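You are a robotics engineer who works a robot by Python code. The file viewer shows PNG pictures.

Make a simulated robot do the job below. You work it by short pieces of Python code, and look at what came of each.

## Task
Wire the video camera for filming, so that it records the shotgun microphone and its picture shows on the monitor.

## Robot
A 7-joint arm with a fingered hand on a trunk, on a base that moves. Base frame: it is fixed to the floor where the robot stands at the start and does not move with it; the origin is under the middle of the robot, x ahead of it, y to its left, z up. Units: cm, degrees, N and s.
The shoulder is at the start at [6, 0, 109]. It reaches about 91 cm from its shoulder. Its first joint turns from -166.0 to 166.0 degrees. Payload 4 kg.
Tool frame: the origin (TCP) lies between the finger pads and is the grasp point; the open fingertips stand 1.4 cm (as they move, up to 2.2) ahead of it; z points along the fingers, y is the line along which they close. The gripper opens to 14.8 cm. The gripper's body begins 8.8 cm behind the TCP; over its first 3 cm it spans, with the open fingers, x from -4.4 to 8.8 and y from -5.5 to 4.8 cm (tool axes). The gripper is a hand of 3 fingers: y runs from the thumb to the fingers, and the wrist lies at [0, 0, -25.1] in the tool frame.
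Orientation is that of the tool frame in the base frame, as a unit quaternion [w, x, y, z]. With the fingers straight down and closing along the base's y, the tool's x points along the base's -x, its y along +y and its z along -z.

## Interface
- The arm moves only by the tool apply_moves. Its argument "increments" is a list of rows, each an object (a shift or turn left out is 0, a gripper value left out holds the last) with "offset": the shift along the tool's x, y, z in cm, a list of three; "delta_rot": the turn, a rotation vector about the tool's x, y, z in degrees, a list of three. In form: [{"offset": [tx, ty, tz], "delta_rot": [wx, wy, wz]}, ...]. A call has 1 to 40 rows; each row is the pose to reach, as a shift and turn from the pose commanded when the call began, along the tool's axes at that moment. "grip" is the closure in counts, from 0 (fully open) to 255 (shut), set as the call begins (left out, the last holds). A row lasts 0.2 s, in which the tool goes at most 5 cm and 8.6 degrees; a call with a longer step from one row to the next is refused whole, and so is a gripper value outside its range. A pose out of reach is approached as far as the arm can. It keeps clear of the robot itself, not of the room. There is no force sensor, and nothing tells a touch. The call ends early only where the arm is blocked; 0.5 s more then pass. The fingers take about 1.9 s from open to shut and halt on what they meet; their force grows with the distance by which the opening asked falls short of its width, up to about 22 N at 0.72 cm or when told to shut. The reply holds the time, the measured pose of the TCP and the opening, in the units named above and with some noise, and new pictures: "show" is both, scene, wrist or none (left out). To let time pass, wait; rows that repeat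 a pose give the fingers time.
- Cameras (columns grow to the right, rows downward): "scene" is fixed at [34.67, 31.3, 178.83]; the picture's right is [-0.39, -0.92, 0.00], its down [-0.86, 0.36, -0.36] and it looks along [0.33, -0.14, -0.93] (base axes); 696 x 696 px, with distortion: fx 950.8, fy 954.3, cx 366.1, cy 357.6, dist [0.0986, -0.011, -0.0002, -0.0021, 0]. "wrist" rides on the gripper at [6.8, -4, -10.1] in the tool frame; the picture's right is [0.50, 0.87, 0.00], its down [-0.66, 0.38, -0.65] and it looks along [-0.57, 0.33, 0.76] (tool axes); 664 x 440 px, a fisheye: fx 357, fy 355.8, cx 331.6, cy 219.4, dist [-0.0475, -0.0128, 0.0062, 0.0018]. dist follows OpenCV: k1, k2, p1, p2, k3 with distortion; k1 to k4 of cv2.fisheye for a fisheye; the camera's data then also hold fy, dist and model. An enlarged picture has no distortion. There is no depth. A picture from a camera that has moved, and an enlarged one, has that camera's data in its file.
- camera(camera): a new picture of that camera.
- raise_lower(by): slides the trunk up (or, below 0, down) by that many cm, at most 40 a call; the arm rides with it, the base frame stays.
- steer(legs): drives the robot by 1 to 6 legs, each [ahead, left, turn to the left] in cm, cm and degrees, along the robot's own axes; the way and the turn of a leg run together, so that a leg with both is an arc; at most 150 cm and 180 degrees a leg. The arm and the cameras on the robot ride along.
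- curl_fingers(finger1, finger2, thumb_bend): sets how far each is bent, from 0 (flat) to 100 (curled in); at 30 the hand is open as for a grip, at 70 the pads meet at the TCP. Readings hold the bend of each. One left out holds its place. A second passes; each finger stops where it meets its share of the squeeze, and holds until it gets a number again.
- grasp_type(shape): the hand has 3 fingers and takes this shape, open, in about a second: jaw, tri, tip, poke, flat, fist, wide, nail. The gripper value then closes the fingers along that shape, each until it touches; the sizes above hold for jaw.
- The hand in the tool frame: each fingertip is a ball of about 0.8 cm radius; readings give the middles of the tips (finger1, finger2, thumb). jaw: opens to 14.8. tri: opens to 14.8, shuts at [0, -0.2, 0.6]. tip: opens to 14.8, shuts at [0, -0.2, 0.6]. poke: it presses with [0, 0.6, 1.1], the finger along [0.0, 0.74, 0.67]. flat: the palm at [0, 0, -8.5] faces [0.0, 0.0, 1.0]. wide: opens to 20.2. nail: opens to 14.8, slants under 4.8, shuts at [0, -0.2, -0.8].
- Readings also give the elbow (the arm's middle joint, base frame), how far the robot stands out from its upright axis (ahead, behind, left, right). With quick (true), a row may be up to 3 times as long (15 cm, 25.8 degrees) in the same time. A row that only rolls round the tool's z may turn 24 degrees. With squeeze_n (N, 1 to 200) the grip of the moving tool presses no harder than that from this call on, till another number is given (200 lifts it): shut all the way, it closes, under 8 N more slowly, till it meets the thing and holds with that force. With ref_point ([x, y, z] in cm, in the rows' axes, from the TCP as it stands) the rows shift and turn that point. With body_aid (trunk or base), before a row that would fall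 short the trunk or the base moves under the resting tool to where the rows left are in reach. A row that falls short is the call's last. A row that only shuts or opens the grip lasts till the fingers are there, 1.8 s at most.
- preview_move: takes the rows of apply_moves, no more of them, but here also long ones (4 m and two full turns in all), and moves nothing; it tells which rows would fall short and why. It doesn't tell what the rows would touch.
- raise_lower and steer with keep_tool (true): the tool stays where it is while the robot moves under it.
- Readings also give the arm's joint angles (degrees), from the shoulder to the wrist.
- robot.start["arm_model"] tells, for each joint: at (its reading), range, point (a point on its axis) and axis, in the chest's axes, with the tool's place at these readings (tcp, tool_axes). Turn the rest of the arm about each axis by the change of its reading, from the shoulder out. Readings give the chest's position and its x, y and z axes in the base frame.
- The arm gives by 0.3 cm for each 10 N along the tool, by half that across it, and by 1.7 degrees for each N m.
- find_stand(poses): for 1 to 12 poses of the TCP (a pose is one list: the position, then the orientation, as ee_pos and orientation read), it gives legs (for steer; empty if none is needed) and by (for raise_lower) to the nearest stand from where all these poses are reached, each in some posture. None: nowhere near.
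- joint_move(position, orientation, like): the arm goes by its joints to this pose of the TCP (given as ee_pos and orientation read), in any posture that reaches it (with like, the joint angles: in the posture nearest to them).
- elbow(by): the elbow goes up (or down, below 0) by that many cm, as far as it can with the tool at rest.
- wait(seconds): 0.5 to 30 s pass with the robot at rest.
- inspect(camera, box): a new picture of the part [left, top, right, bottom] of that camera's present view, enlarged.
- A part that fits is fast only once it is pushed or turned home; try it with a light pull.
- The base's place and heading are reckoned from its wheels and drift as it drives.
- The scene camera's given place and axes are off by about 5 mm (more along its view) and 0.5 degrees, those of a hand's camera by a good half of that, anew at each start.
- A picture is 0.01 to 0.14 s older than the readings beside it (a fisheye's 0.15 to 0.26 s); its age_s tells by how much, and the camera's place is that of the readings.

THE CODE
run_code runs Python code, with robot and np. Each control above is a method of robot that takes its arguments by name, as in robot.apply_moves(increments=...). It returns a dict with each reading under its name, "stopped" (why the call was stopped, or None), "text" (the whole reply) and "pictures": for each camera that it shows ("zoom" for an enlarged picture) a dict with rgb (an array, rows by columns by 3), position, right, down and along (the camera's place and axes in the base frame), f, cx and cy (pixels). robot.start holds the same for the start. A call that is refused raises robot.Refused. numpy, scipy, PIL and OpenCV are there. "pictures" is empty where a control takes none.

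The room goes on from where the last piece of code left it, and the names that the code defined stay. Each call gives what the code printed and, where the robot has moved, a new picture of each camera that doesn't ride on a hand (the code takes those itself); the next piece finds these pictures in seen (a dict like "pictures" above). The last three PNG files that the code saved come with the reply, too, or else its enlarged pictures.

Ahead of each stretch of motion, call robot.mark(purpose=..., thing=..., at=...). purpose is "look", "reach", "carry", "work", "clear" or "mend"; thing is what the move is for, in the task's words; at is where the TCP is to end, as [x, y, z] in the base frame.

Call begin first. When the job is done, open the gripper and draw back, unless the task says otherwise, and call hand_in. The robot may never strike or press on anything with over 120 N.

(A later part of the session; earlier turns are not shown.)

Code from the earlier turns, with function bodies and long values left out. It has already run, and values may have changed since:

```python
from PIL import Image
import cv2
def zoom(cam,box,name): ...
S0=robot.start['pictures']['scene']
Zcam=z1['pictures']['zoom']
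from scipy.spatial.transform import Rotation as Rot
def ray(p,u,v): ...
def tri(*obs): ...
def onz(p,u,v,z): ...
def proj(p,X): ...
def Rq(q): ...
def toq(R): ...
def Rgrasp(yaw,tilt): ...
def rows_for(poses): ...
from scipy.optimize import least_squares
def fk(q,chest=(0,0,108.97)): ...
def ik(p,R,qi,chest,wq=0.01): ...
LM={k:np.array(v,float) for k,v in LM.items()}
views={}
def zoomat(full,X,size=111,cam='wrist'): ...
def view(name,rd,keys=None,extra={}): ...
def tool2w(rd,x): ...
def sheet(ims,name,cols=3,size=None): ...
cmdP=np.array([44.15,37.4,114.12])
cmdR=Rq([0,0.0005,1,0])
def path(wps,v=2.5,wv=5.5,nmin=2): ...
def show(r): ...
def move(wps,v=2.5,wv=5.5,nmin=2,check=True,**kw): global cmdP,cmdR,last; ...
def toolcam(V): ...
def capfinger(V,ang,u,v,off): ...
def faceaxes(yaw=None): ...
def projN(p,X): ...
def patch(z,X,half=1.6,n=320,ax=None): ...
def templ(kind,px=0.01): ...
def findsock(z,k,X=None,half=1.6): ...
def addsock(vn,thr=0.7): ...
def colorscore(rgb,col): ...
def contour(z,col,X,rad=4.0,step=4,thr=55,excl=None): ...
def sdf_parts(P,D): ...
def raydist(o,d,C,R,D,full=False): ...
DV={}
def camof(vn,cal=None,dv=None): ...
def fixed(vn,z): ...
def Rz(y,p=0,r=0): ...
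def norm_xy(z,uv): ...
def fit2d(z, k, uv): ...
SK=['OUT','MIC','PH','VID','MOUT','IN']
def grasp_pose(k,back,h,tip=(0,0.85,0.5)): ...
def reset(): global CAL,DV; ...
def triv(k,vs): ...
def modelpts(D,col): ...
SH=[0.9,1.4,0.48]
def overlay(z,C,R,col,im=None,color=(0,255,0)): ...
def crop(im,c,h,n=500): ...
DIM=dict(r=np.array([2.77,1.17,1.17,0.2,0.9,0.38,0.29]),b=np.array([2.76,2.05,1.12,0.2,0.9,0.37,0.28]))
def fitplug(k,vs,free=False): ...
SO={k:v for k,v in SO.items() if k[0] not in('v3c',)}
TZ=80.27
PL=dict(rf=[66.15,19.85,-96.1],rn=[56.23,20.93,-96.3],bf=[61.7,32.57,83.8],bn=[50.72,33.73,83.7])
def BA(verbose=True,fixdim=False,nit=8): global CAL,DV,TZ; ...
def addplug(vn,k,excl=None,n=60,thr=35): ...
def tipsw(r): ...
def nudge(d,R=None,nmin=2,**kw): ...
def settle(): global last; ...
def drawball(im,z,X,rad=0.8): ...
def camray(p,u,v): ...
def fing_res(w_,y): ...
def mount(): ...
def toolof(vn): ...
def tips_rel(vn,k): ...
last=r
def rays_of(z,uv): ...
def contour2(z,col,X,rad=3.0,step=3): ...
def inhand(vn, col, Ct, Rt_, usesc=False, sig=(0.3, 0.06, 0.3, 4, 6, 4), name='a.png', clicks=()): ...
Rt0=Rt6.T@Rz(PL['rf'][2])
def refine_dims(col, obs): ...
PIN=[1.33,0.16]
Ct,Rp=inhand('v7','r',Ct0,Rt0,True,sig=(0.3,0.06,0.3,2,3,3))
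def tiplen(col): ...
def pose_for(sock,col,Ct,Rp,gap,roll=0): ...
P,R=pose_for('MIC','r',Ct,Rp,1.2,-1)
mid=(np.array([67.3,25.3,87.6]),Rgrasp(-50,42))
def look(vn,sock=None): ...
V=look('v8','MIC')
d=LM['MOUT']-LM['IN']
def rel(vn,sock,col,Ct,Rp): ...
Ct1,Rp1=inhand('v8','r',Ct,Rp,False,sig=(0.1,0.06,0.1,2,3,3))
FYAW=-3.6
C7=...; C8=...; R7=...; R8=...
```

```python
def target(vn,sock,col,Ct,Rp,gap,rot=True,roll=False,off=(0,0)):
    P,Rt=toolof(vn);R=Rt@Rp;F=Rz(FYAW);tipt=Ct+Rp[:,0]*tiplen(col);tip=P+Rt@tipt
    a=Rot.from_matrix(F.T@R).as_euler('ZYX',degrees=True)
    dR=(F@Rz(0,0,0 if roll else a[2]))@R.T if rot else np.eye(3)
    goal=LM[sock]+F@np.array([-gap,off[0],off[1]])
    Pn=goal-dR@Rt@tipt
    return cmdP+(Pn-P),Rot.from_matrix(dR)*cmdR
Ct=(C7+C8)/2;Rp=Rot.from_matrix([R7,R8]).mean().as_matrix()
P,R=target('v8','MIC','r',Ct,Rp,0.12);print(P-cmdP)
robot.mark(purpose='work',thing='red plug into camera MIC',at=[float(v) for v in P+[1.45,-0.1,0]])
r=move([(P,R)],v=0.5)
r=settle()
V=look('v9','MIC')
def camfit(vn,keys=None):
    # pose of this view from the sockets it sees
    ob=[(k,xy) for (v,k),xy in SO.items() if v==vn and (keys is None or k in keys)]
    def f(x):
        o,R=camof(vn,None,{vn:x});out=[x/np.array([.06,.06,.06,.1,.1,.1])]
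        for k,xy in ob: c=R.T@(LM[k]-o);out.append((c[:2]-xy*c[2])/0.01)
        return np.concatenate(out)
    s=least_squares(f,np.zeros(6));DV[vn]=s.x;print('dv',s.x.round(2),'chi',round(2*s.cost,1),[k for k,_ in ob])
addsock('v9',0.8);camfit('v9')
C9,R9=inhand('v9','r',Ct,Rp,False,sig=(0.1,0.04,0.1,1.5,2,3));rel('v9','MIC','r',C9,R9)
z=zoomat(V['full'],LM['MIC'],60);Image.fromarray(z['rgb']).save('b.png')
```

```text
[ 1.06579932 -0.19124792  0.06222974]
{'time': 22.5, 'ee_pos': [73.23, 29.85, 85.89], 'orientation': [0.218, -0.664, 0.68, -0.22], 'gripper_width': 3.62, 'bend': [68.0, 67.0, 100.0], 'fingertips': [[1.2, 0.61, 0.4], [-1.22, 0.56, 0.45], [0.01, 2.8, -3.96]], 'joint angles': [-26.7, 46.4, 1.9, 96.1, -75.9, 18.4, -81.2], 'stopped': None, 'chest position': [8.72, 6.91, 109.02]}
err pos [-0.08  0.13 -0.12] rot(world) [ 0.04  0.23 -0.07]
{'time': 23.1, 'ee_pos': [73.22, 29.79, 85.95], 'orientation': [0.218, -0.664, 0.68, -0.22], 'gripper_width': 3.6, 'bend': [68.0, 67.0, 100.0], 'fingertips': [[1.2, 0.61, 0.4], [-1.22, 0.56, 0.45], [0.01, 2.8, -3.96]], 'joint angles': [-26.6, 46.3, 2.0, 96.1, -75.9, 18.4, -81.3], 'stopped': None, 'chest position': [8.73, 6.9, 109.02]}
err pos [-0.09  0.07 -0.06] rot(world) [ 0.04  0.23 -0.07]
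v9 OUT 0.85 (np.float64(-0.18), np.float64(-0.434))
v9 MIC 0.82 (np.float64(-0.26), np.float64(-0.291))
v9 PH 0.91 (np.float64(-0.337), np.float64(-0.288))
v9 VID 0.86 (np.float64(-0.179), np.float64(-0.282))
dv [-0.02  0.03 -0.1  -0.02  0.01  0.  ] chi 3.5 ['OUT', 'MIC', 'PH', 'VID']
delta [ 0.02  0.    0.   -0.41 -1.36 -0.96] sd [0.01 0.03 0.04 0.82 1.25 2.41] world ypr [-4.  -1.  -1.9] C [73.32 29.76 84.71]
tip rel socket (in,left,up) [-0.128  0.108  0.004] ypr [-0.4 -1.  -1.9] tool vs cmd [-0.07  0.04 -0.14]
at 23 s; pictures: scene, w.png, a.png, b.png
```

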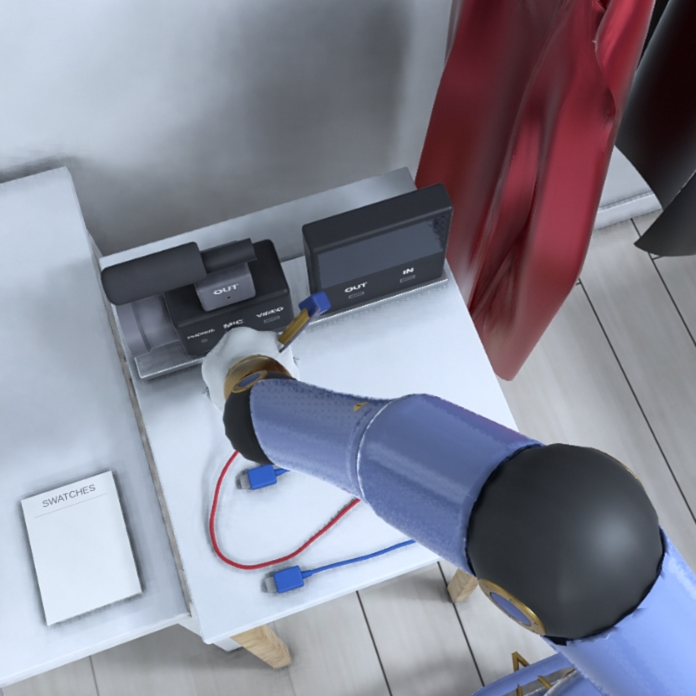

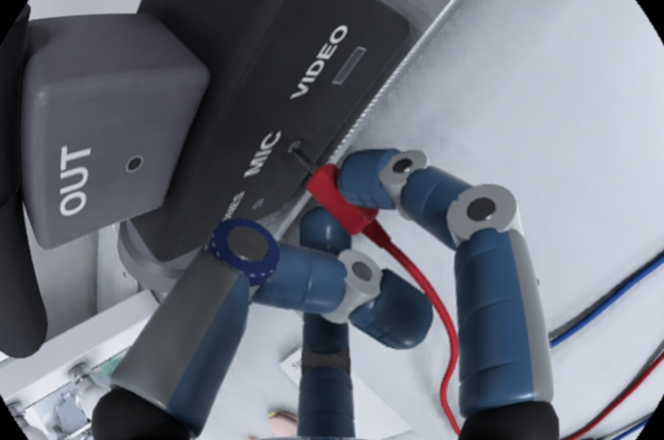

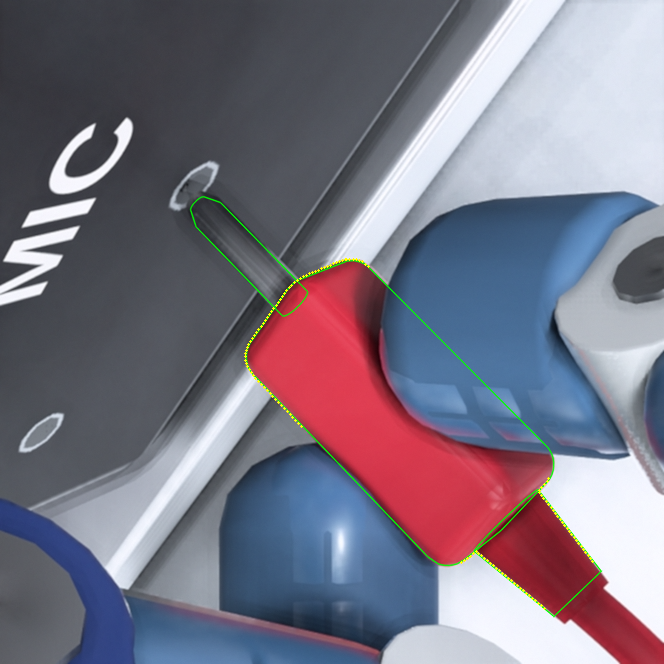

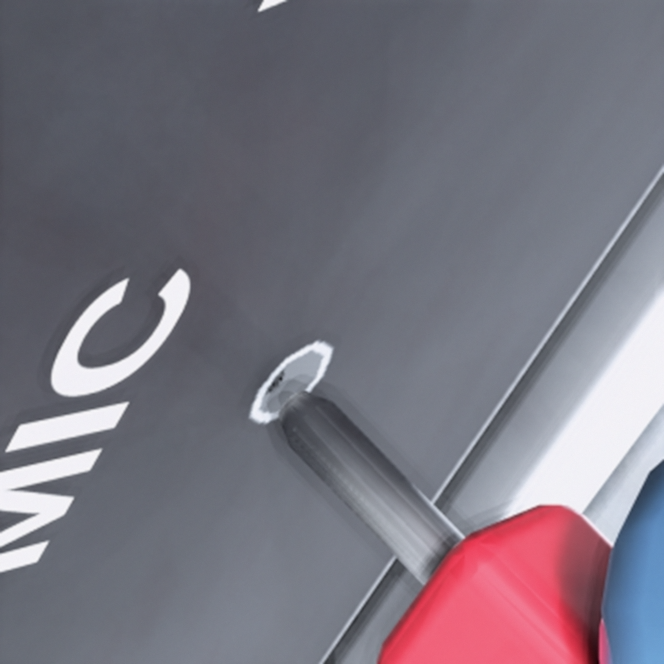

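```python
F=Rz(FYAW)
def straight(pts,**kw):
    global cmdP,last
    ps=[(cmdP+F@np.array(p,float),cmdR) for p in pts]
    r=robot.apply_moves(increments=rows_for(ps),**kw);cmdP=ps[-1][0];last=r;show(r)
    if r['stopped']: print(r['text'])
    return r
def addsock(vn,thr=0.8,verbose=False):
    for k in SK:
        if k in views[vn]['z']:
            xy,sc,ab=findsock(fixed(vn,views[vn]['z'][k]),k)
            if verbose: print(vn,k,round(sc,2),ab)
            if sc>thr and max(abs(ab[0]),abs(ab[1]))<0.7: SO[(vn,k)]=xy
def check(vn,sock,col,sig=(0.3,0.06,0.15,2,4,3),keys=None):
    global Ct,Rp
    V=look(vn,sock);addsock(vn);camfit(vn,keys)
    Ct,Rp=inhand(vn,col,Ct,Rp,False,sig=sig);print('in hand',Ct.round(2))
    e,a=rel(vn,sock,col,Ct,Rp)
    z=zoomat(V['full'],LM[sock]-[0.5,0,0],80);V['z']['close']=z;Image.fromarray(z['rgb']).save('b.png');return e,a
Ct,Rp=C9,R9
straight([(0.03,-0.1,0),(0.15,-0.1,0),(0.35,-0.1,0),(0.55,-0.1,0),(0.75,-0.1,0)])
settle();check('v10','MIC','r')
```

```text
{'time': 24.3, 'ee_pos': [73.76, 29.72, 85.79], 'orientation': [0.218, -0.664, 0.681, -0.221], 'gripper_width': 3.58, 'bend': [67.0, 67.0, 100.0], 'fingertips': [[1.23, 0.68, 0.36], [-1.22, 0.62, 0.5], [0.01, 2.8, -3.96]], 'joint angles': [-25.4, 47.0, 2.9, 94.8, -74.6, 18.8, -83.5], 'stopped': None, 'chest position': [8.7, 6.91, 109.02]}
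err pos [-0.3   0.15 -0.22] rot(world) [-0.01  0.18 -0.18]
{'time': 24.8, 'ee_pos': [73.77, 29.7, 85.79], 'orientation': [0.218, -0.664, 0.681, -0.221], 'gripper_width': 3.58, 'bend': [67.0, 67.0, 100.0], 'fingertips': [[1.23, 0.68, 0.36], [-1.22, 0.62, 0.5], [0.01, 2.8, -3.96]], 'joint angles': [-25.4, 47.0, 2.9, 94.8, -74.6, 18.8, -83.5], 'stopped': None, 'chest position': [8.7, 6.9, 109.02]}
err pos [-0.29  0.13 -0.22] rot(world) [-0.01  0.18 -0.18]
dv [-0.08  0.04 -0.07 -0.04  0.01  0.01] chi 4.5 ['OUT', 'MIC', 'PH', 'VID']
delta [-0.14  0.02 -0.06 -0.09 -1.19 -0.06] sd [0.01 0.03 0.04 1.04 1.56 2.52] world ypr [-3.9 -2.1 -1.9] C [73.78 29.63 84.67]
in hand [-0.02  0.77  0.95]
tip rel socket (in,left,up) [0.34  0.004 0.015] ypr [-0.3 -2.1 -1.9] tool vs cmd [-0.21  0.02 -0.12]
at 25 s; pictures: scene, w.png, a.png, b.png
```

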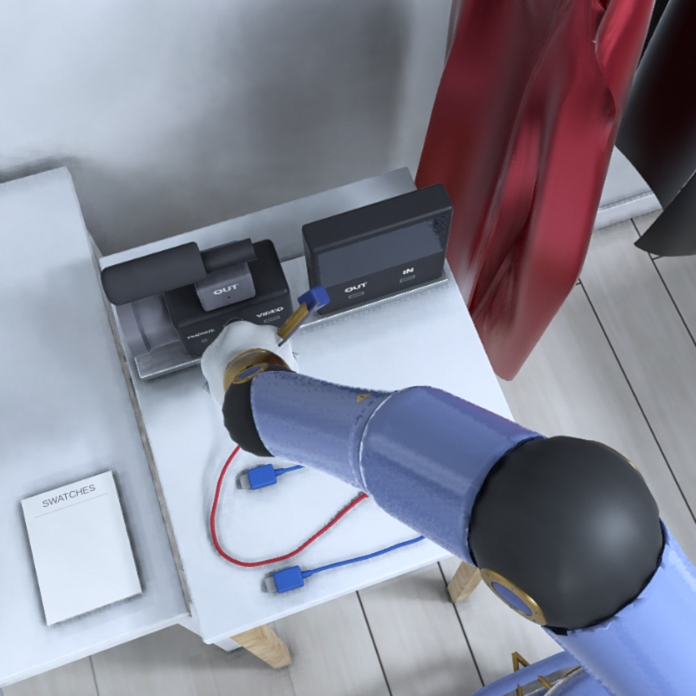

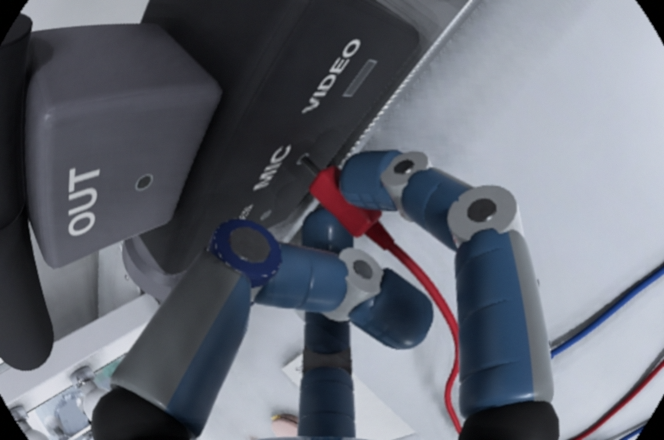

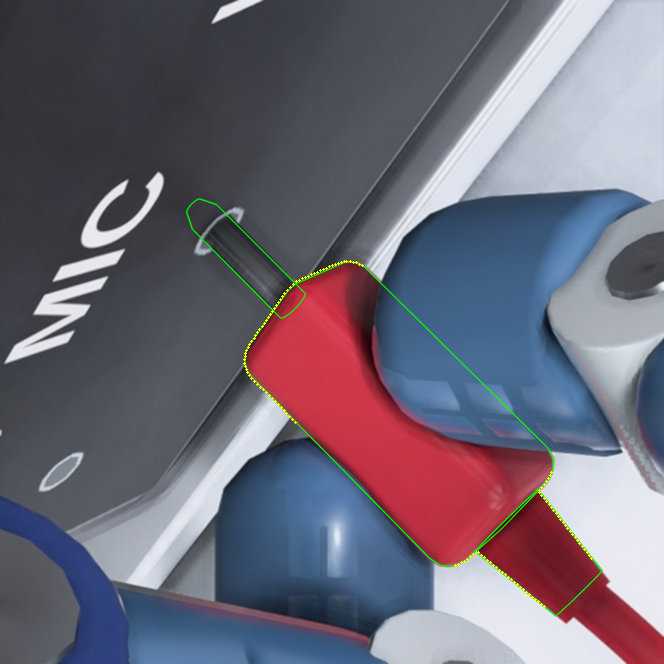

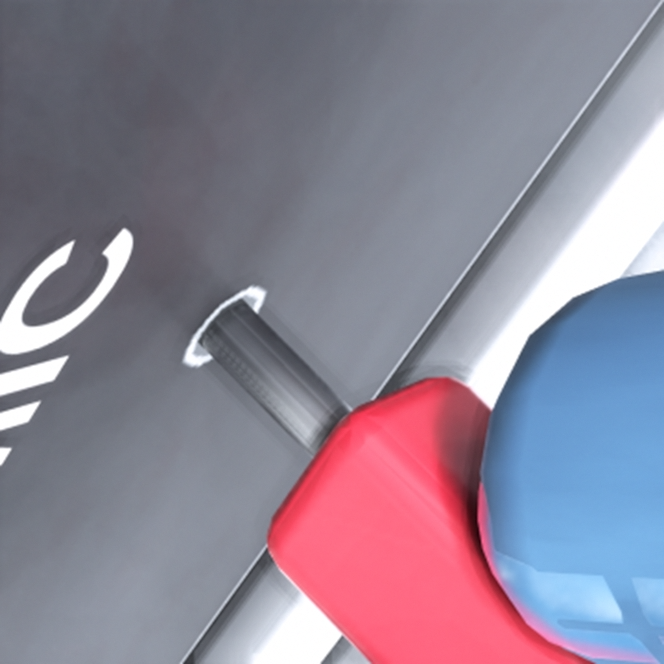

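```python
straight([(x,0,0) for x in (0.2,0.4,0.6,0.8,1.0,1.2)])
settle();check('v11','MIC','r')
z=zoomat(S0,LM['OUT']-[0,0,3],116,'scene');print(findsock(fixed('sc',z),'OUT')[1:],findsock(fixed('sc',z),'PH')[1:])
```

```text
{'time': 26.3, 'ee_pos': [75.12, 29.51, 85.86], 'orientation': [0.218, -0.664, 0.681, -0.221], 'gripper_width': 3.54, 'bend': [68.0, 67.0, 100.0], 'fingertips': [[1.23, 0.68, 0.36], [-1.22, 0.62, 0.5], [0.01, 2.8, -3.96]], 'joint angles': [-23.4, 48.3, 4.9, 92.0, -72.3, 19.9, -87.5], 'stopped': None, 'chest position': [8.71, 6.9, 109.02]}
err pos [-0.13  0.01 -0.15] rot(world) [-0.01  0.18 -0.18]
{'time': 26.8, 'ee_pos': [75.12, 29.52, 85.87], 'orientation': [0.219, -0.663, 0.68, -0.221], 'gripper_width': 3.54, 'bend': [68.0, 67.0, 100.0], 'fingertips': [[1.23, 0.68, 0.36], [-1.22, 0.62, 0.5], [0.01, 2.8, -3.96]], 'joint angles': [-23.4, 48.3, 4.9, 92.0, -72.4, 19.9, -87.5], 'stopped': None, 'chest position': [8.7, 6.9, 109.02]}
err pos [-0.13  0.02 -0.14] rot(world) [ 0.07  0.05 -0.15]
dv [ 0.06  0.04  0.1   0.03 -0.05 -0.  ] chi 4.7 ['OUT', 'VID']
delta [-1.16 -0.   -0.1  -0.7   2.16  0.3 ] sd [0.03 0.05 0.07 1.66 2.54 2.61] world ypr [-4.8 -0.  -1.7] C [73.87 29.66 84.56]
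in hand [-0.07  1.79  0.38]
tip rel socket (in,left,up) [ 0.426  0.006 -0.2  ] ypr [-1.2 -0.  -1.7] tool vs cmd [-0.17  0.07 -0.09]
(0.9028880596160889, (np.float64(-0.002), np.float64(-0.025))) (0.2488817274570465, (np.float64(-0.445), np.float64(0.339)))
at 27 s; pictures: scene, w.png, a.png, b.png
```

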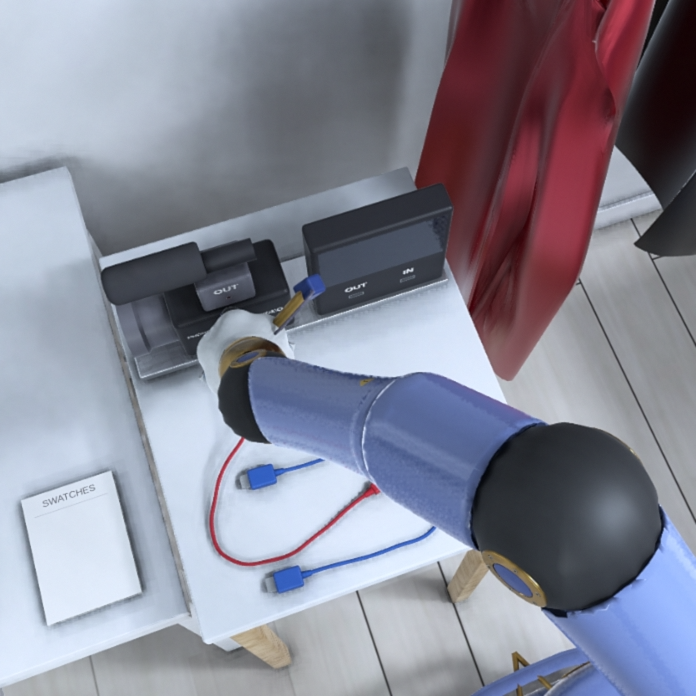

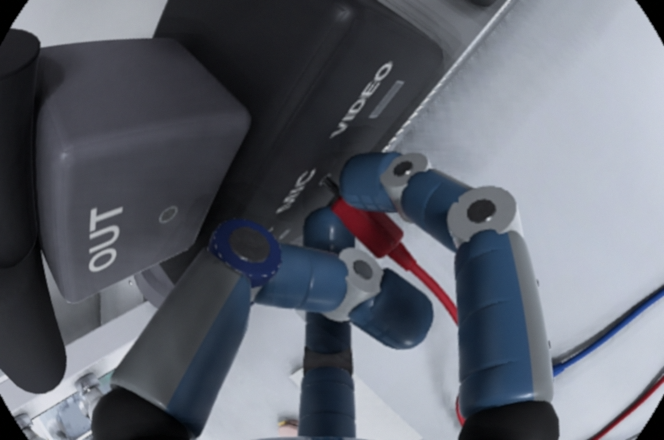

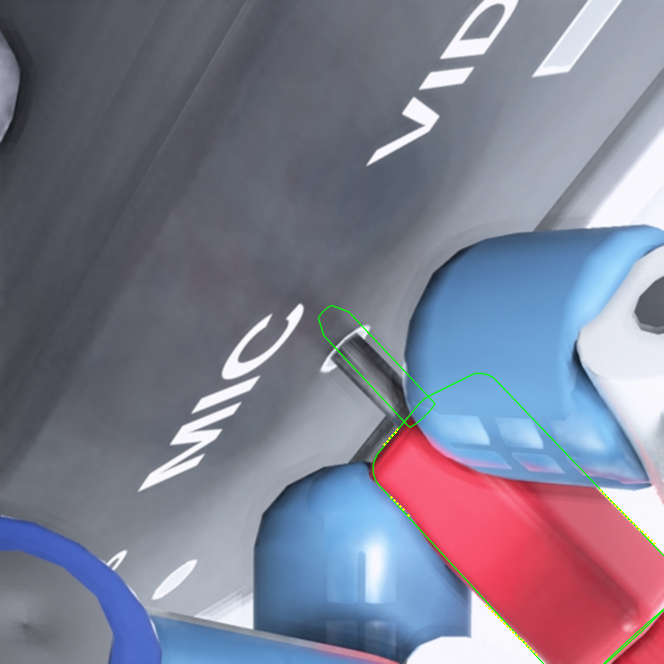

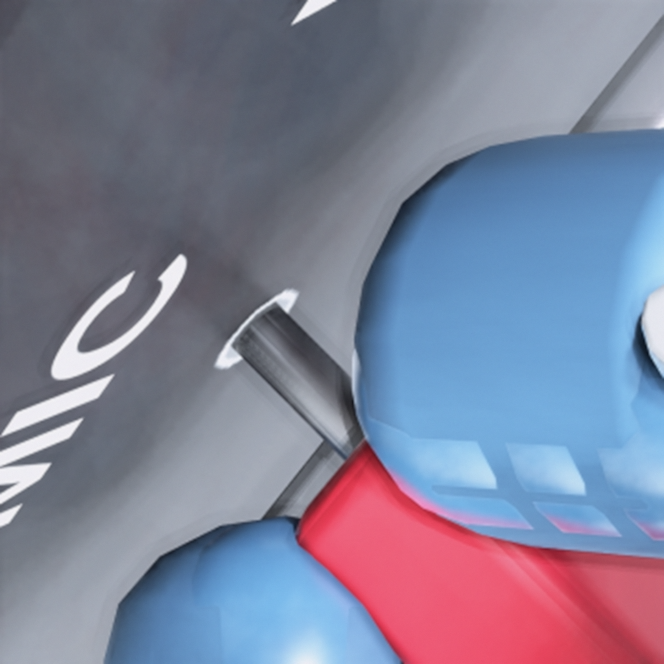

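```python
def look(vn,sock=None,tp=(0,0.3,0.6),size=170):
    V=view(vn,last,keys=[k for k in LM],extra=dict(t=(tool2w(last,tp),size)))
    if sock is not None: V['scz']=zoomat(S0,LM[sock]-[2,0,0],116,'scene')
    return V
robot.mark(purpose='mend',thing='red plug, slipped in the pinch',at=[float(v) for v in cmdP+F@[-1.2,0,0]])
straight([(-x,0,0) for x in (0.3,0.6,0.9,1.2)])
settle();check('v12','MIC','r',sig=(0.8,0.06,0.2,3,6,3))
```

```text
{'time': 28.2, 'ee_pos': [74.04, 29.62, 85.96], 'orientation': [0.219, -0.663, 0.68, -0.221], 'gripper_width': 3.57, 'bend': [68.0, 67.0, 100.0], 'fingertips': [[1.18, 0.62, 0.37], [-1.21, 0.61, 0.5], [0.01, 2.8, -3.96]], 'joint angles': [-25.3, 47.0, 3.0, 94.6, -74.5, 18.8, -83.8], 'stopped': None, 'chest position': [8.72, 6.9, 109.02]}
err pos [-0.02  0.05 -0.05] rot(world) [ 0.07  0.05 -0.15]
{'time': 28.7, 'ee_pos': [74.04, 29.63, 85.96], 'orientation': [0.219, -0.663, 0.68, -0.221], 'gripper_width': 3.6, 'bend': [68.0, 67.0, 100.0], 'fingertips': [[1.18, 0.62, 0.37], [-1.21, 0.61, 0.5], [0.01, 2.8, -3.96]], 'joint angles': [-25.3, 47.0, 3.0, 94.6, -74.5, 18.8, -83.8], 'stopped': None, 'chest position': [8.73, 6.9, 109.02]}
err pos [-0.02  0.06 -0.05] rot(world) [ 0.07  0.05 -0.15]
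dv [-0.04 -0.02 -0.01 -0.   -0.    0.01] chi 1.1 ['OUT', 'MIC', 'PH', 'VID']
delta [ 0.18  0.03 -0.01  0.21 -6.31  0.12] sd [0.01 0.04 0.06 1.82 2.66 2.45] world ypr [-4.4 -6.3 -1.6] C [73.   29.64 84.58]
in hand [-0.09  1.65  0.5 ]
tip rel socket (in,left,up) [-0.453 -0.048  0.117] ypr [-0.8 -6.3 -1.6] tool vs cmd [-0.02 -0.04 -0.06]
at 29 s; pictures: scene, w.png, a.png, b.png
```

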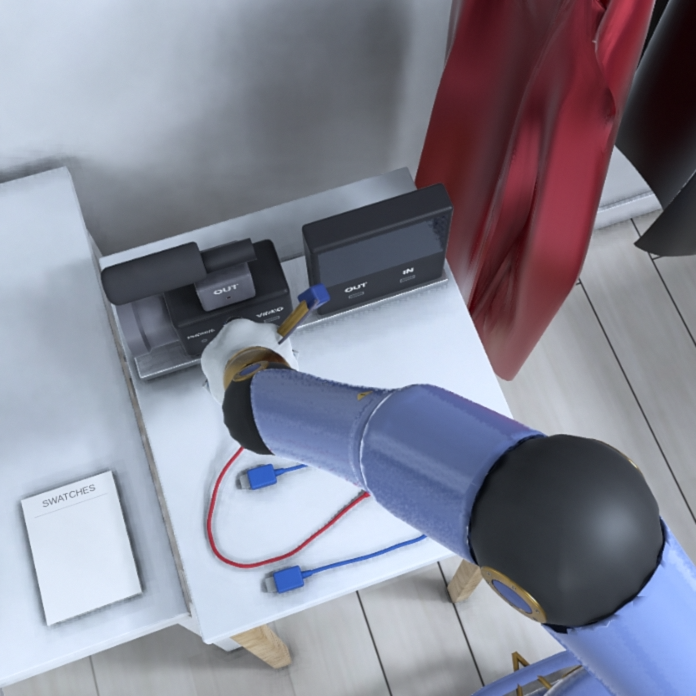

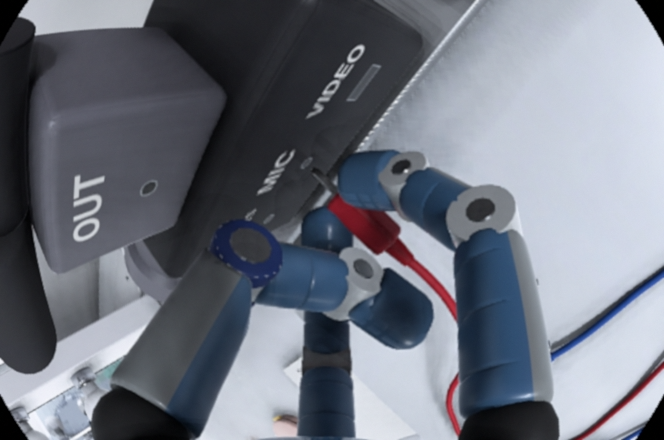

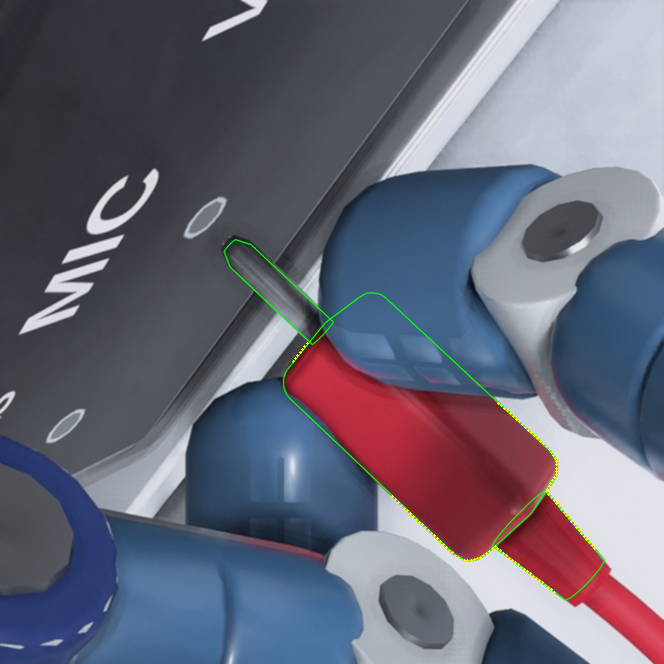

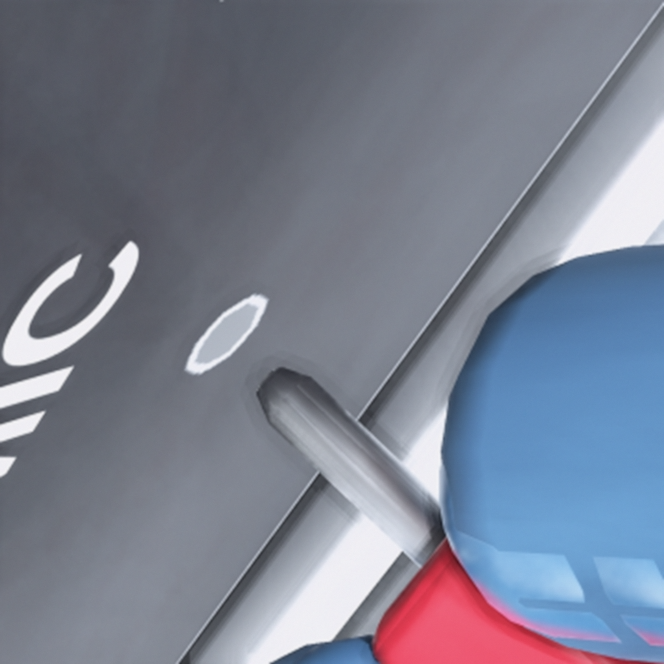

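```python
zc=fixed('sc',Zcam)
print('tray edge',onz(zc,160,545,TZ).round(2),onz(zc,690,390,TZ).round(2))
P,Rt=toolof('v12');C=P+Rt@Ct;print(C,TZ,cmdP)
dz=TZ+0.6-C[2]+0.08;print(dz)
```

```text
tray edge [76.63 40.69 79.99] [74.83 20.7  79.99]
[73.00252515 29.64238887 84.57595661] 79.98914647379064 [74.05591335 29.57096007 86.01164159]
-3.9068101364213685
at 29 s; pictures: none, as the robot has not moved
```

```python
goal=cmdP+F@np.array([-1.2,0,-3.95])
robot.mark(purpose='mend',thing='red plug, grip anew',at=[float(v) for v in goal])
r=move([(cmdP+F@np.array([-1.0,0,-1.2]),cmdR),(goal,cmdR)],v=1.0)
r=robot.curl_fingers(finger1=64,finger2=64);last=r;show(r)
V=look('v13','MIC');addsock('v13');camfit('v13')
Ct,Rp=inhand('v13','r',Ct,Rp,False,sig=(0.8,0.3,0.3,6,6,3))
```

```text
{'time': 30.4, 'ee_pos': [72.71, 29.7, 81.94], 'orientation': [0.219, -0.663, 0.68, -0.221], 'gripper_width': 3.6, 'bend': [68.0, 67.0, 100.0], 'fingertips': [[1.18, 0.62, 0.37], [-1.21, 0.61, 0.5], [0.01, 2.8, -3.96]], 'joint angles': [-32.1, 50.9, -5.2, 96.6, -86.7, 13.7, -66.1], 'stopped': None, 'chest position': [8.72, 6.9, 109.02]}
err pos [-0.15  0.05 -0.12] rot(world) [ 0.07  0.05 -0.15]
{'time': 31.3, 'ee_pos': [72.73, 29.71, 81.91], 'orientation': [0.219, -0.663, 0.68, -0.221], 'gripper_width': 3.61, 'bend': [64.0, 64.0, 100.0], 'fingertips': [[1.68, 1.03, 0.5], [-1.69, 1.03, 0.49], [-0.07, 2.92, -3.83]], 'joint angles': [-32.1, 50.9, -5.2, 96.5, -86.7, 13.7, -66.0], 'stopped': None, 'chest position': [8.72, 6.9, 109.02]}
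err pos [-0.13  0.06 -0.15] rot(world) [ 0.07  0.05 -0.15]
dv [ 0.07  0.06  0.    0.   -0.03 -0.01] chi 2.9 ['MIC', 'PH', 'VID']
delta [-0.09  0.11  0.23  3.96  6.99  0.42] sd [0.02 0.11 0.17 2.32 3.51 2.8 ] world ypr [-0.7  0.7 -1.5] C [71.56 29.88 80.78]
at 31 s; pictures: scene, w.png, a.png
```

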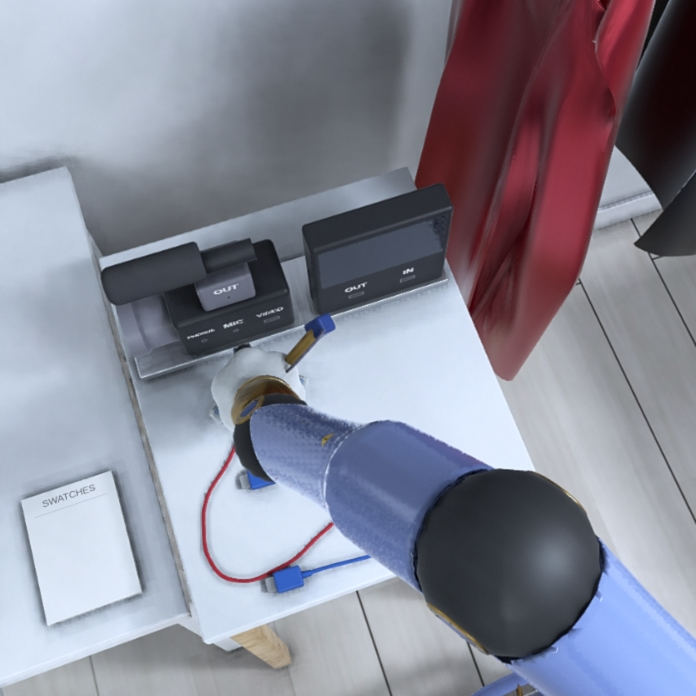

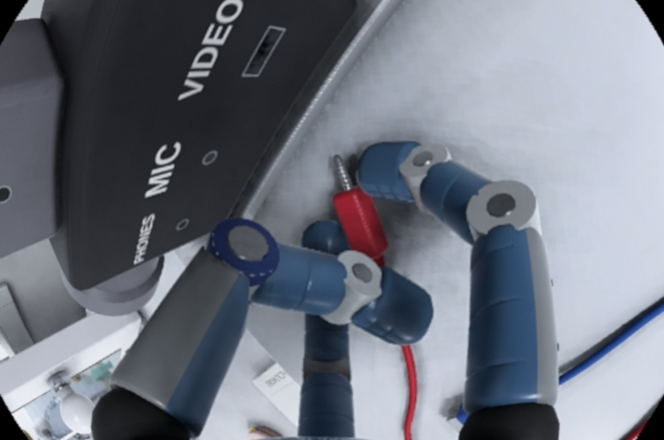

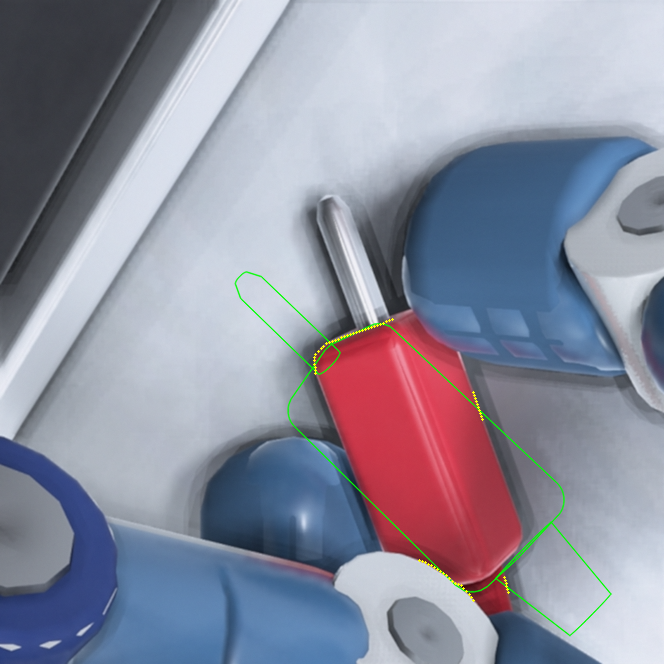

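```python
def ontable(z,col,guess,name='a.png',dyaw=(0,),rad=3.2,free=False,show_=True):
    D=DIM[col];zc=TZ+D[2]/2;C0=np.array([guess[0],guess[1],zc]);uv=contour2(z,col,C0,rad,4);o,d=rays_of(z,uv);best=None
    for dy in dyaw:
        x=np.array([guess[0],guess[1],guess[2]+dy],float)
        for fs in(0.3,0.08):
            s=least_squares(lambda p:raydist(o,d,np.array([p[0],p[1],zc]),Rz(p[2]),D),x,loss='cauchy',f_scale=fs,x_scale=[.1,.1,3],max_nfev=25);x=s.x
        if best is None or s.cost<best[0]: best=(s.cost,x)
    x=np.r_[best[1],0,0,0];pose=lambda p:(np.array([p[0],p[1],zc+p[3]]),Rz(p[2],p[4],p[5]))
    for tol in(0.15,0.06):
        e,Pp=raydist(o,d,*pose(x),D,True);ok=(abs(e)<tol)&(Pp[:,0]>-D[0]/2-0.8)
        def f(p):
            e=raydist(o,d[ok],*pose(p),D);fs=0.02
            return np.r_[np.sign(e)*fs*np.sqrt(np.log1p((e/fs)**2))/0.05,p[3:]/(np.array([.2,5,10]) if free else np.array([.03,.3,.3]))]
        x=least_squares(f,x,x_scale=[.1,.1,3,.1,3,3],max_nfev=12).x
    im=overlay(z,*pose(x),col)
    for u,v in uv[ok]: cv2.circle(im,(int(u),int(v)),1,(255,255,0),-1)
    Image.fromarray(im).save(name);print('x,y,yaw,dz,pitch,roll',x.round(2),'n',ok.sum(),'/',len(ok));return x
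x=ontable(fixed('v13',V['z']['t']),'r',[71.4,30.2,-35],dyaw=(0,-15,15),free=True)
PL['r1']=x[:3];print(tips_rel('v13','r1').round(2))
```

```text
x,y,yaw,dz,pitch,roll [ 71.65  30.05 -30.28  -0.07   2.05  -3.72] n 96 / 118
[[ 1.46 -1.55  0.93]
 [-0.18  1.4   0.95]
 [-2.96 -2.    3.31]]
at 31 s; pictures: a.png
```

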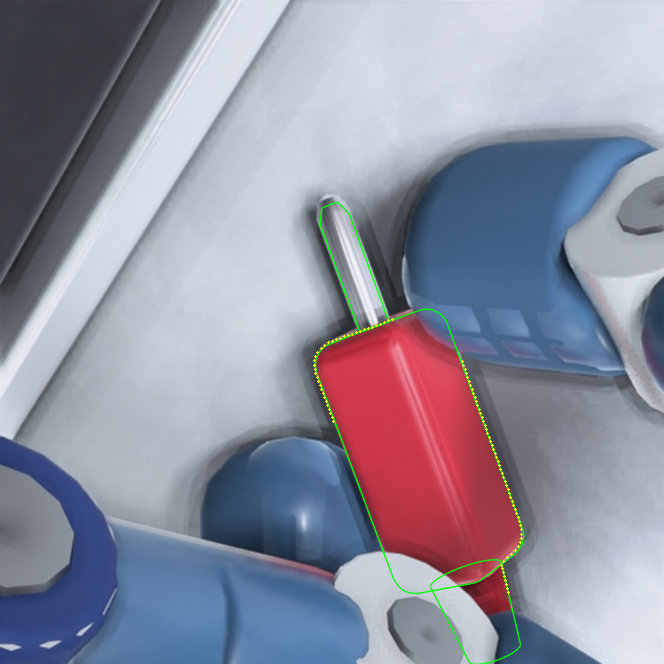

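```python
TILT=39
P,R=grasp_pose('r1',0.55,0.80,tip=(0,1.03,0.5));Pv,_=toolof('v13');print(P,cmdP,Pv)
P=P+(cmdP-Pv)*[0.5,0.5,0.7]
r=move([(P,R)],v=0.6,wv=5)
r=robot.curl_fingers(finger1=80,finger2=80);last=r;show(r)
V=look('v14','MIC');addsock('v14');camfit('v14')
x=ontable(fixed('v14',V['z']['t']),'r',PL['r1'],dyaw=(0,-10,10),free=True);PL['r1']=x[:3];print(tips_rel('v14','r1').round(2))
```

```text
[71.59425915 30.07936352 81.82591946] [72.85828128 29.64630869 82.06164159] [72.70285556 29.63851267 81.93990323]
{'time': 33.4, 'ee_pos': [71.42, 29.98, 81.95], 'orientation': [0.167, -0.467, 0.819, -0.29], 'gripper_width': 3.59, 'bend': [65.0, 64.0, 100.0], 'fingertips': [[1.52, 0.84, 0.58], [-1.65, 1.14, 0.49], [-0.07, 2.92, -3.83]], 'joint angles': [-35.8, 57.0, 0.2, 84.1, -63.4, 40.5, -62.7], 'stopped': None, 'chest position': [8.7, 6.88, 109.02]}
err pos [-0.25 -0.1   0.04] rot(world) [ 0.09 -0.15 -0.28]
{'time': 34.5, 'ee_pos': [71.57, 30.3, 81.81], 'orientation': [0.166, -0.468, 0.818, -0.289], 'gripper_width': 3.67, 'bend': [69.0, 67.0, 100.0], 'fingertips': [[1.02, 0.42, 0.37], [-1.38, 0.62, 0.38], [-0.03, 2.78, -4.08]], 'joint angles': [-35.8, 57.1, 0.2, 84.1, -63.5, 40.3, -62.7], 'stopped': None, 'chest position': [8.73, 6.9, 109.02]}
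err pos [-0.1   0.22 -0.1 ] rot(world) [ 0.08  0.01 -0.15]
dv [ 0.04 -0.   -0.09 -0.04  0.02 -0.03] chi 3.5 ['OUT', 'MIC', 'PH', 'VID']
x,y,yaw,dz,pitch,roll [ 71.91  30.02 -33.23   0.24  -2.2   -6.09] n 86 / 126
[[-0.38 -1.15  1.26]
 [-0.65  1.24  1.13]
 [-5.06 -0.33  3.23]]
at 35 s; pictures: scene, w.png, a.png
```

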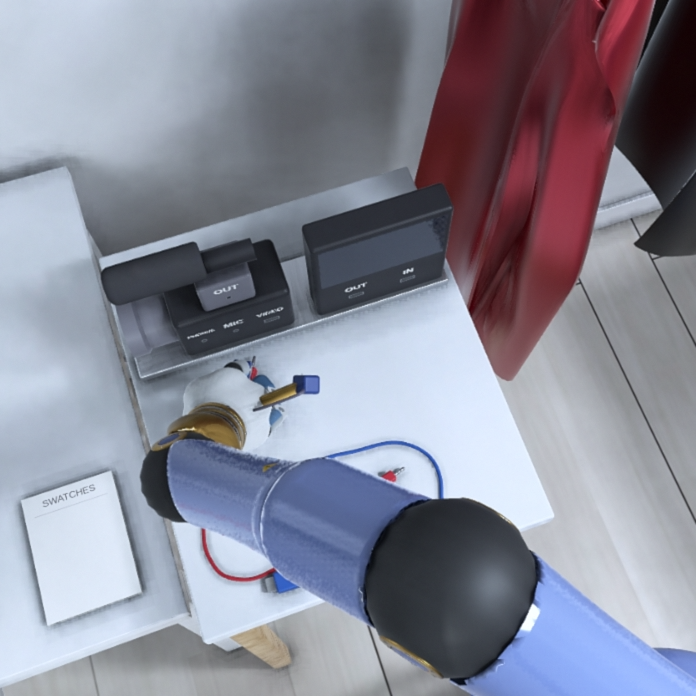

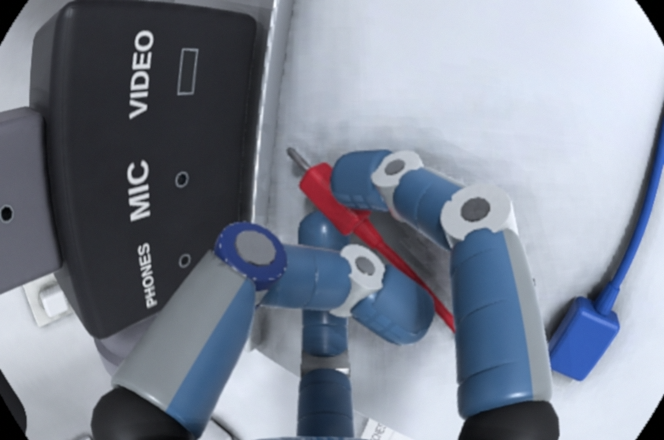

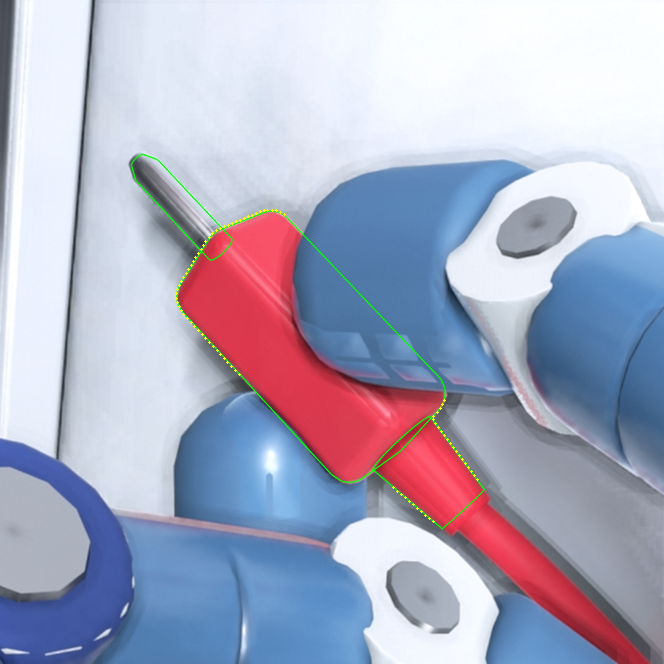

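```python
r=robot.curl_fingers(finger1=100,finger2=100);last=r;show(r);print(r['text'])
V=look('v15','MIC');addsock('v15');camfit('v15')
x=ontable(fixed('v15',V['z']['t']),'r',PL['r1'],free=True);PL['r1']=x[:3];print(tips_rel('v15','r1').round(2))
```

```text
{'time': 35.5, 'ee_pos': [71.57, 30.3, 81.81], 'orientation': [0.166, -0.468, 0.818, -0.289], 'gripper_width': 3.71, 'bend': [71.0, 69.0, 100.0], 'fingertips': [[1.01, -0.02, 0.19], [-1.32, 0.34, 0.33], [-0.03, 2.78, -4.08]], 'joint angles': [-35.8, 57.1, 0.2, 84.1, -63.5, 40.3, -62.7], 'stopped': None, 'chest position': [8.73, 6.9, 109.02]}
err pos [-0.1   0.22 -0.1 ] rot(world) [ 0.08  0.01 -0.15]
time: 35.5
ee_pos: [71.57, 30.3, 81.81]
orientation: [0.166, -0.468, 0.818, -0.289]
gripper_width: 3.71
shape: fingers
bend: [71.0, 69.0, 100.0]
fingertips: [[1.01, -0.02, 0.19], [-1.32, 0.34, 0.33], [-0.03, 2.78, -4.08]]
joint angles: [-35.8, 57.1, 0.2, 84.1, -63.5, 40.3, -62.7]
elbow: [38.93, 24.52, 124.41]
trunk travel left (down, up): [-52.5, 6.5]
robot x, y, heading: [8.88, 7.02, -0.0]
stands out: [64.6, 34.5, 36.3, 31.9]
chest position: [8.73, 6.9, 109.02]
chest axes: [[1.0, -0.0008, -0.0001], [0.0008, 1.0, -0.0002], [0.0001, 0.0002, 1.0]]
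dv [ 0.05  0.   -0.08 -0.04  0.02 -0.02] chi 3.3 ['OUT', 'MIC', 'PH', 'VID']
x,y,yaw,dz,pitch,roll [ 72.21  30.04 -28.19   0.43  -4.39  -8.07] n 79 / 131
[[-0.5  -1.26  1.69]
 [-0.6   1.07  1.35]
 [-5.32 -0.04  3.24]]
at 36 s; pictures: scene, w.png, a.png
```

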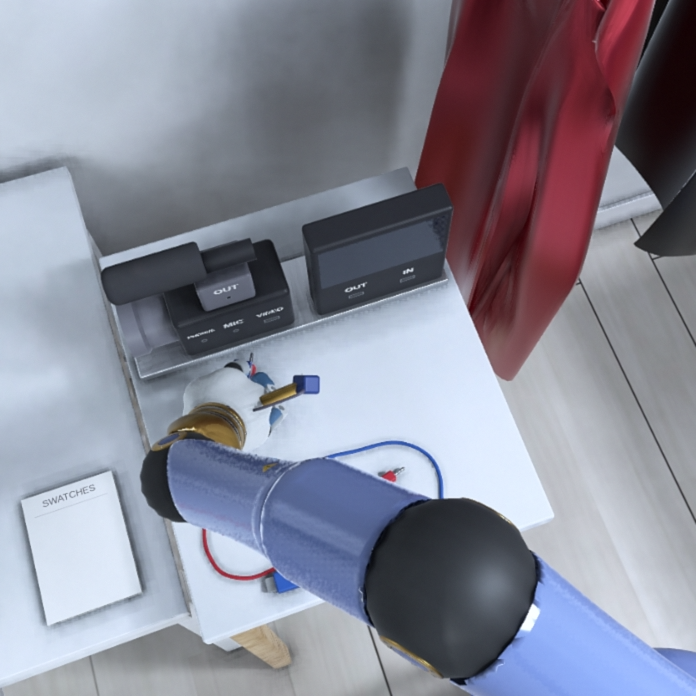

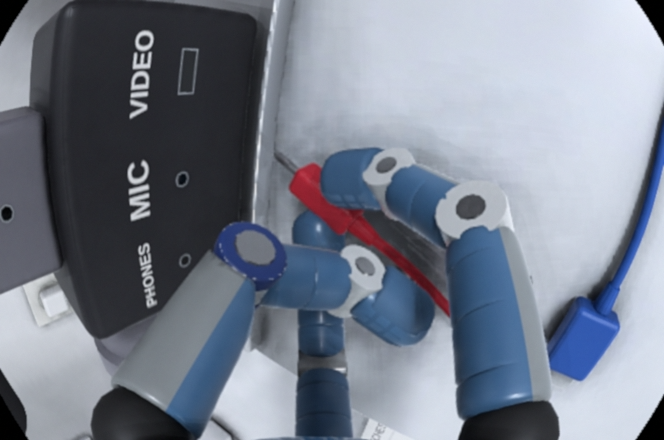

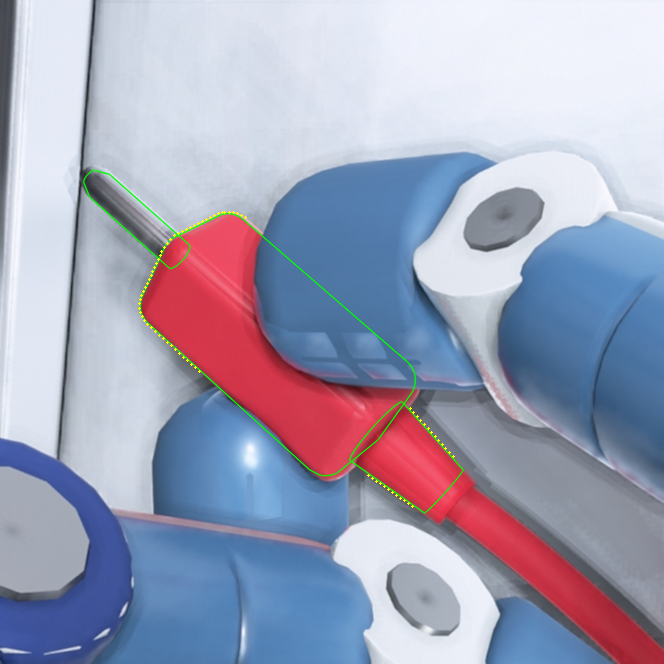

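```python
P,Rt=toolof('v15');Ct=Rt.T@(np.array([x[0],x[1],TZ+0.6+x[3]])-P);Rp=Rt.T@Rz(x[2],x[4],x[5])
Ct,Rp=inhand('v15','r',Ct,Rp,False,sig=(0.3,0.15,0.2,6,6,8));print(Ct)
P,R=target('v15','MIC','r',Ct,Rp,0.9);print(P,cmdP,(R*cmdR.inv()).as_rotvec(degrees=True))
robot.mark(purpose='carry',thing='red audio cable plug to camera MIC',at=[float(v) for v in P])
Rm=cmdR*Rot.from_rotvec((cmdR.inv()*R).as_rotvec()*0.35)
r=move([(cmdP+[-0.15,0,2.2],Rm),(P,R)],v=1.2,wv=5)
settle();check('v16','MIC','r',sig=(0.2,0.1,0.15,4,4,6))
```

```text
delta [-0.06 -0.1   0.12 -0.42 -0.38 -0.45] sd [0.04 0.07 0.08 1.64 1.93 3.78] world ypr [-28.6  -4.8  -8.5] C [72.11 30.   81.15]
[-0.18615843  0.01121031  0.84364684]
[72.16306435 29.5230113  85.56647777] [71.67197201 30.08326153 81.91113631] [ 1.34772954  4.67542716 24.94524396]
{'time': 37.6, 'ee_pos': [72.13, 29.6, 85.56], 'orientation': [0.198, -0.644, 0.707, -0.217], 'gripper_width': 3.69, 'bend': [71.0, 69.0, 100.0], 'fingertips': [[0.96, 0.05, 0.22], [-1.32, 0.34, 0.33], [0.09, 2.65, -4.07]], 'joint angles': [-25.8, 46.5, 4.5, 95.8, -70.5, 22.6, -83.3], 'stopped': None, 'chest position': [8.73, 6.89, 109.02]}
err pos [-0.03  0.08 -0.01] rot(world) [ 0.17  0.01 -0.02]
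{'time': 38.1, 'ee_pos': [72.13, 29.6, 85.55], 'orientation': [0.198, -0.643, 0.707, -0.217], 'gripper_width': 3.69, 'bend': [71.0, 69.0, 100.0], 'fingertips': [[0.96, 0.05, 0.22], [-1.32, 0.34, 0.33], [0.09, 2.65, -4.07]], 'joint angles': [-25.8, 46.5, 4.5, 95.8, -70.5, 22.7, -83.3], 'stopped': None, 'chest position': [8.73, 6.9, 109.02]}
err pos [-0.03  0.08 -0.02] rot(world) [ 0.2  -0.02 -0.1 ]
dv [ 0.09 -0.03 -0.08 -0.07 -0.05 -0.04] chi 5.2 ['OUT', 'MIC', 'PH', 'VID']
delta [-0.    0.02 -0.03 -0.42 -0.68 -0.42] sd [0.03 0.06 0.06 1.51 1.73 3.6 ] world ypr [-3.9 -0.7 -8.8] C [72.61 29.7  84.73]
in hand [-0.2   0.03  0.87]
tip rel socket (in,left,up) [-0.837  0.006  0.002] ypr [-0.3 -0.7 -8.8] tool vs cmd [-0.03  0.02 -0.1 ]
at 38 s; pictures: scene, w.png, a.png, b.png
```

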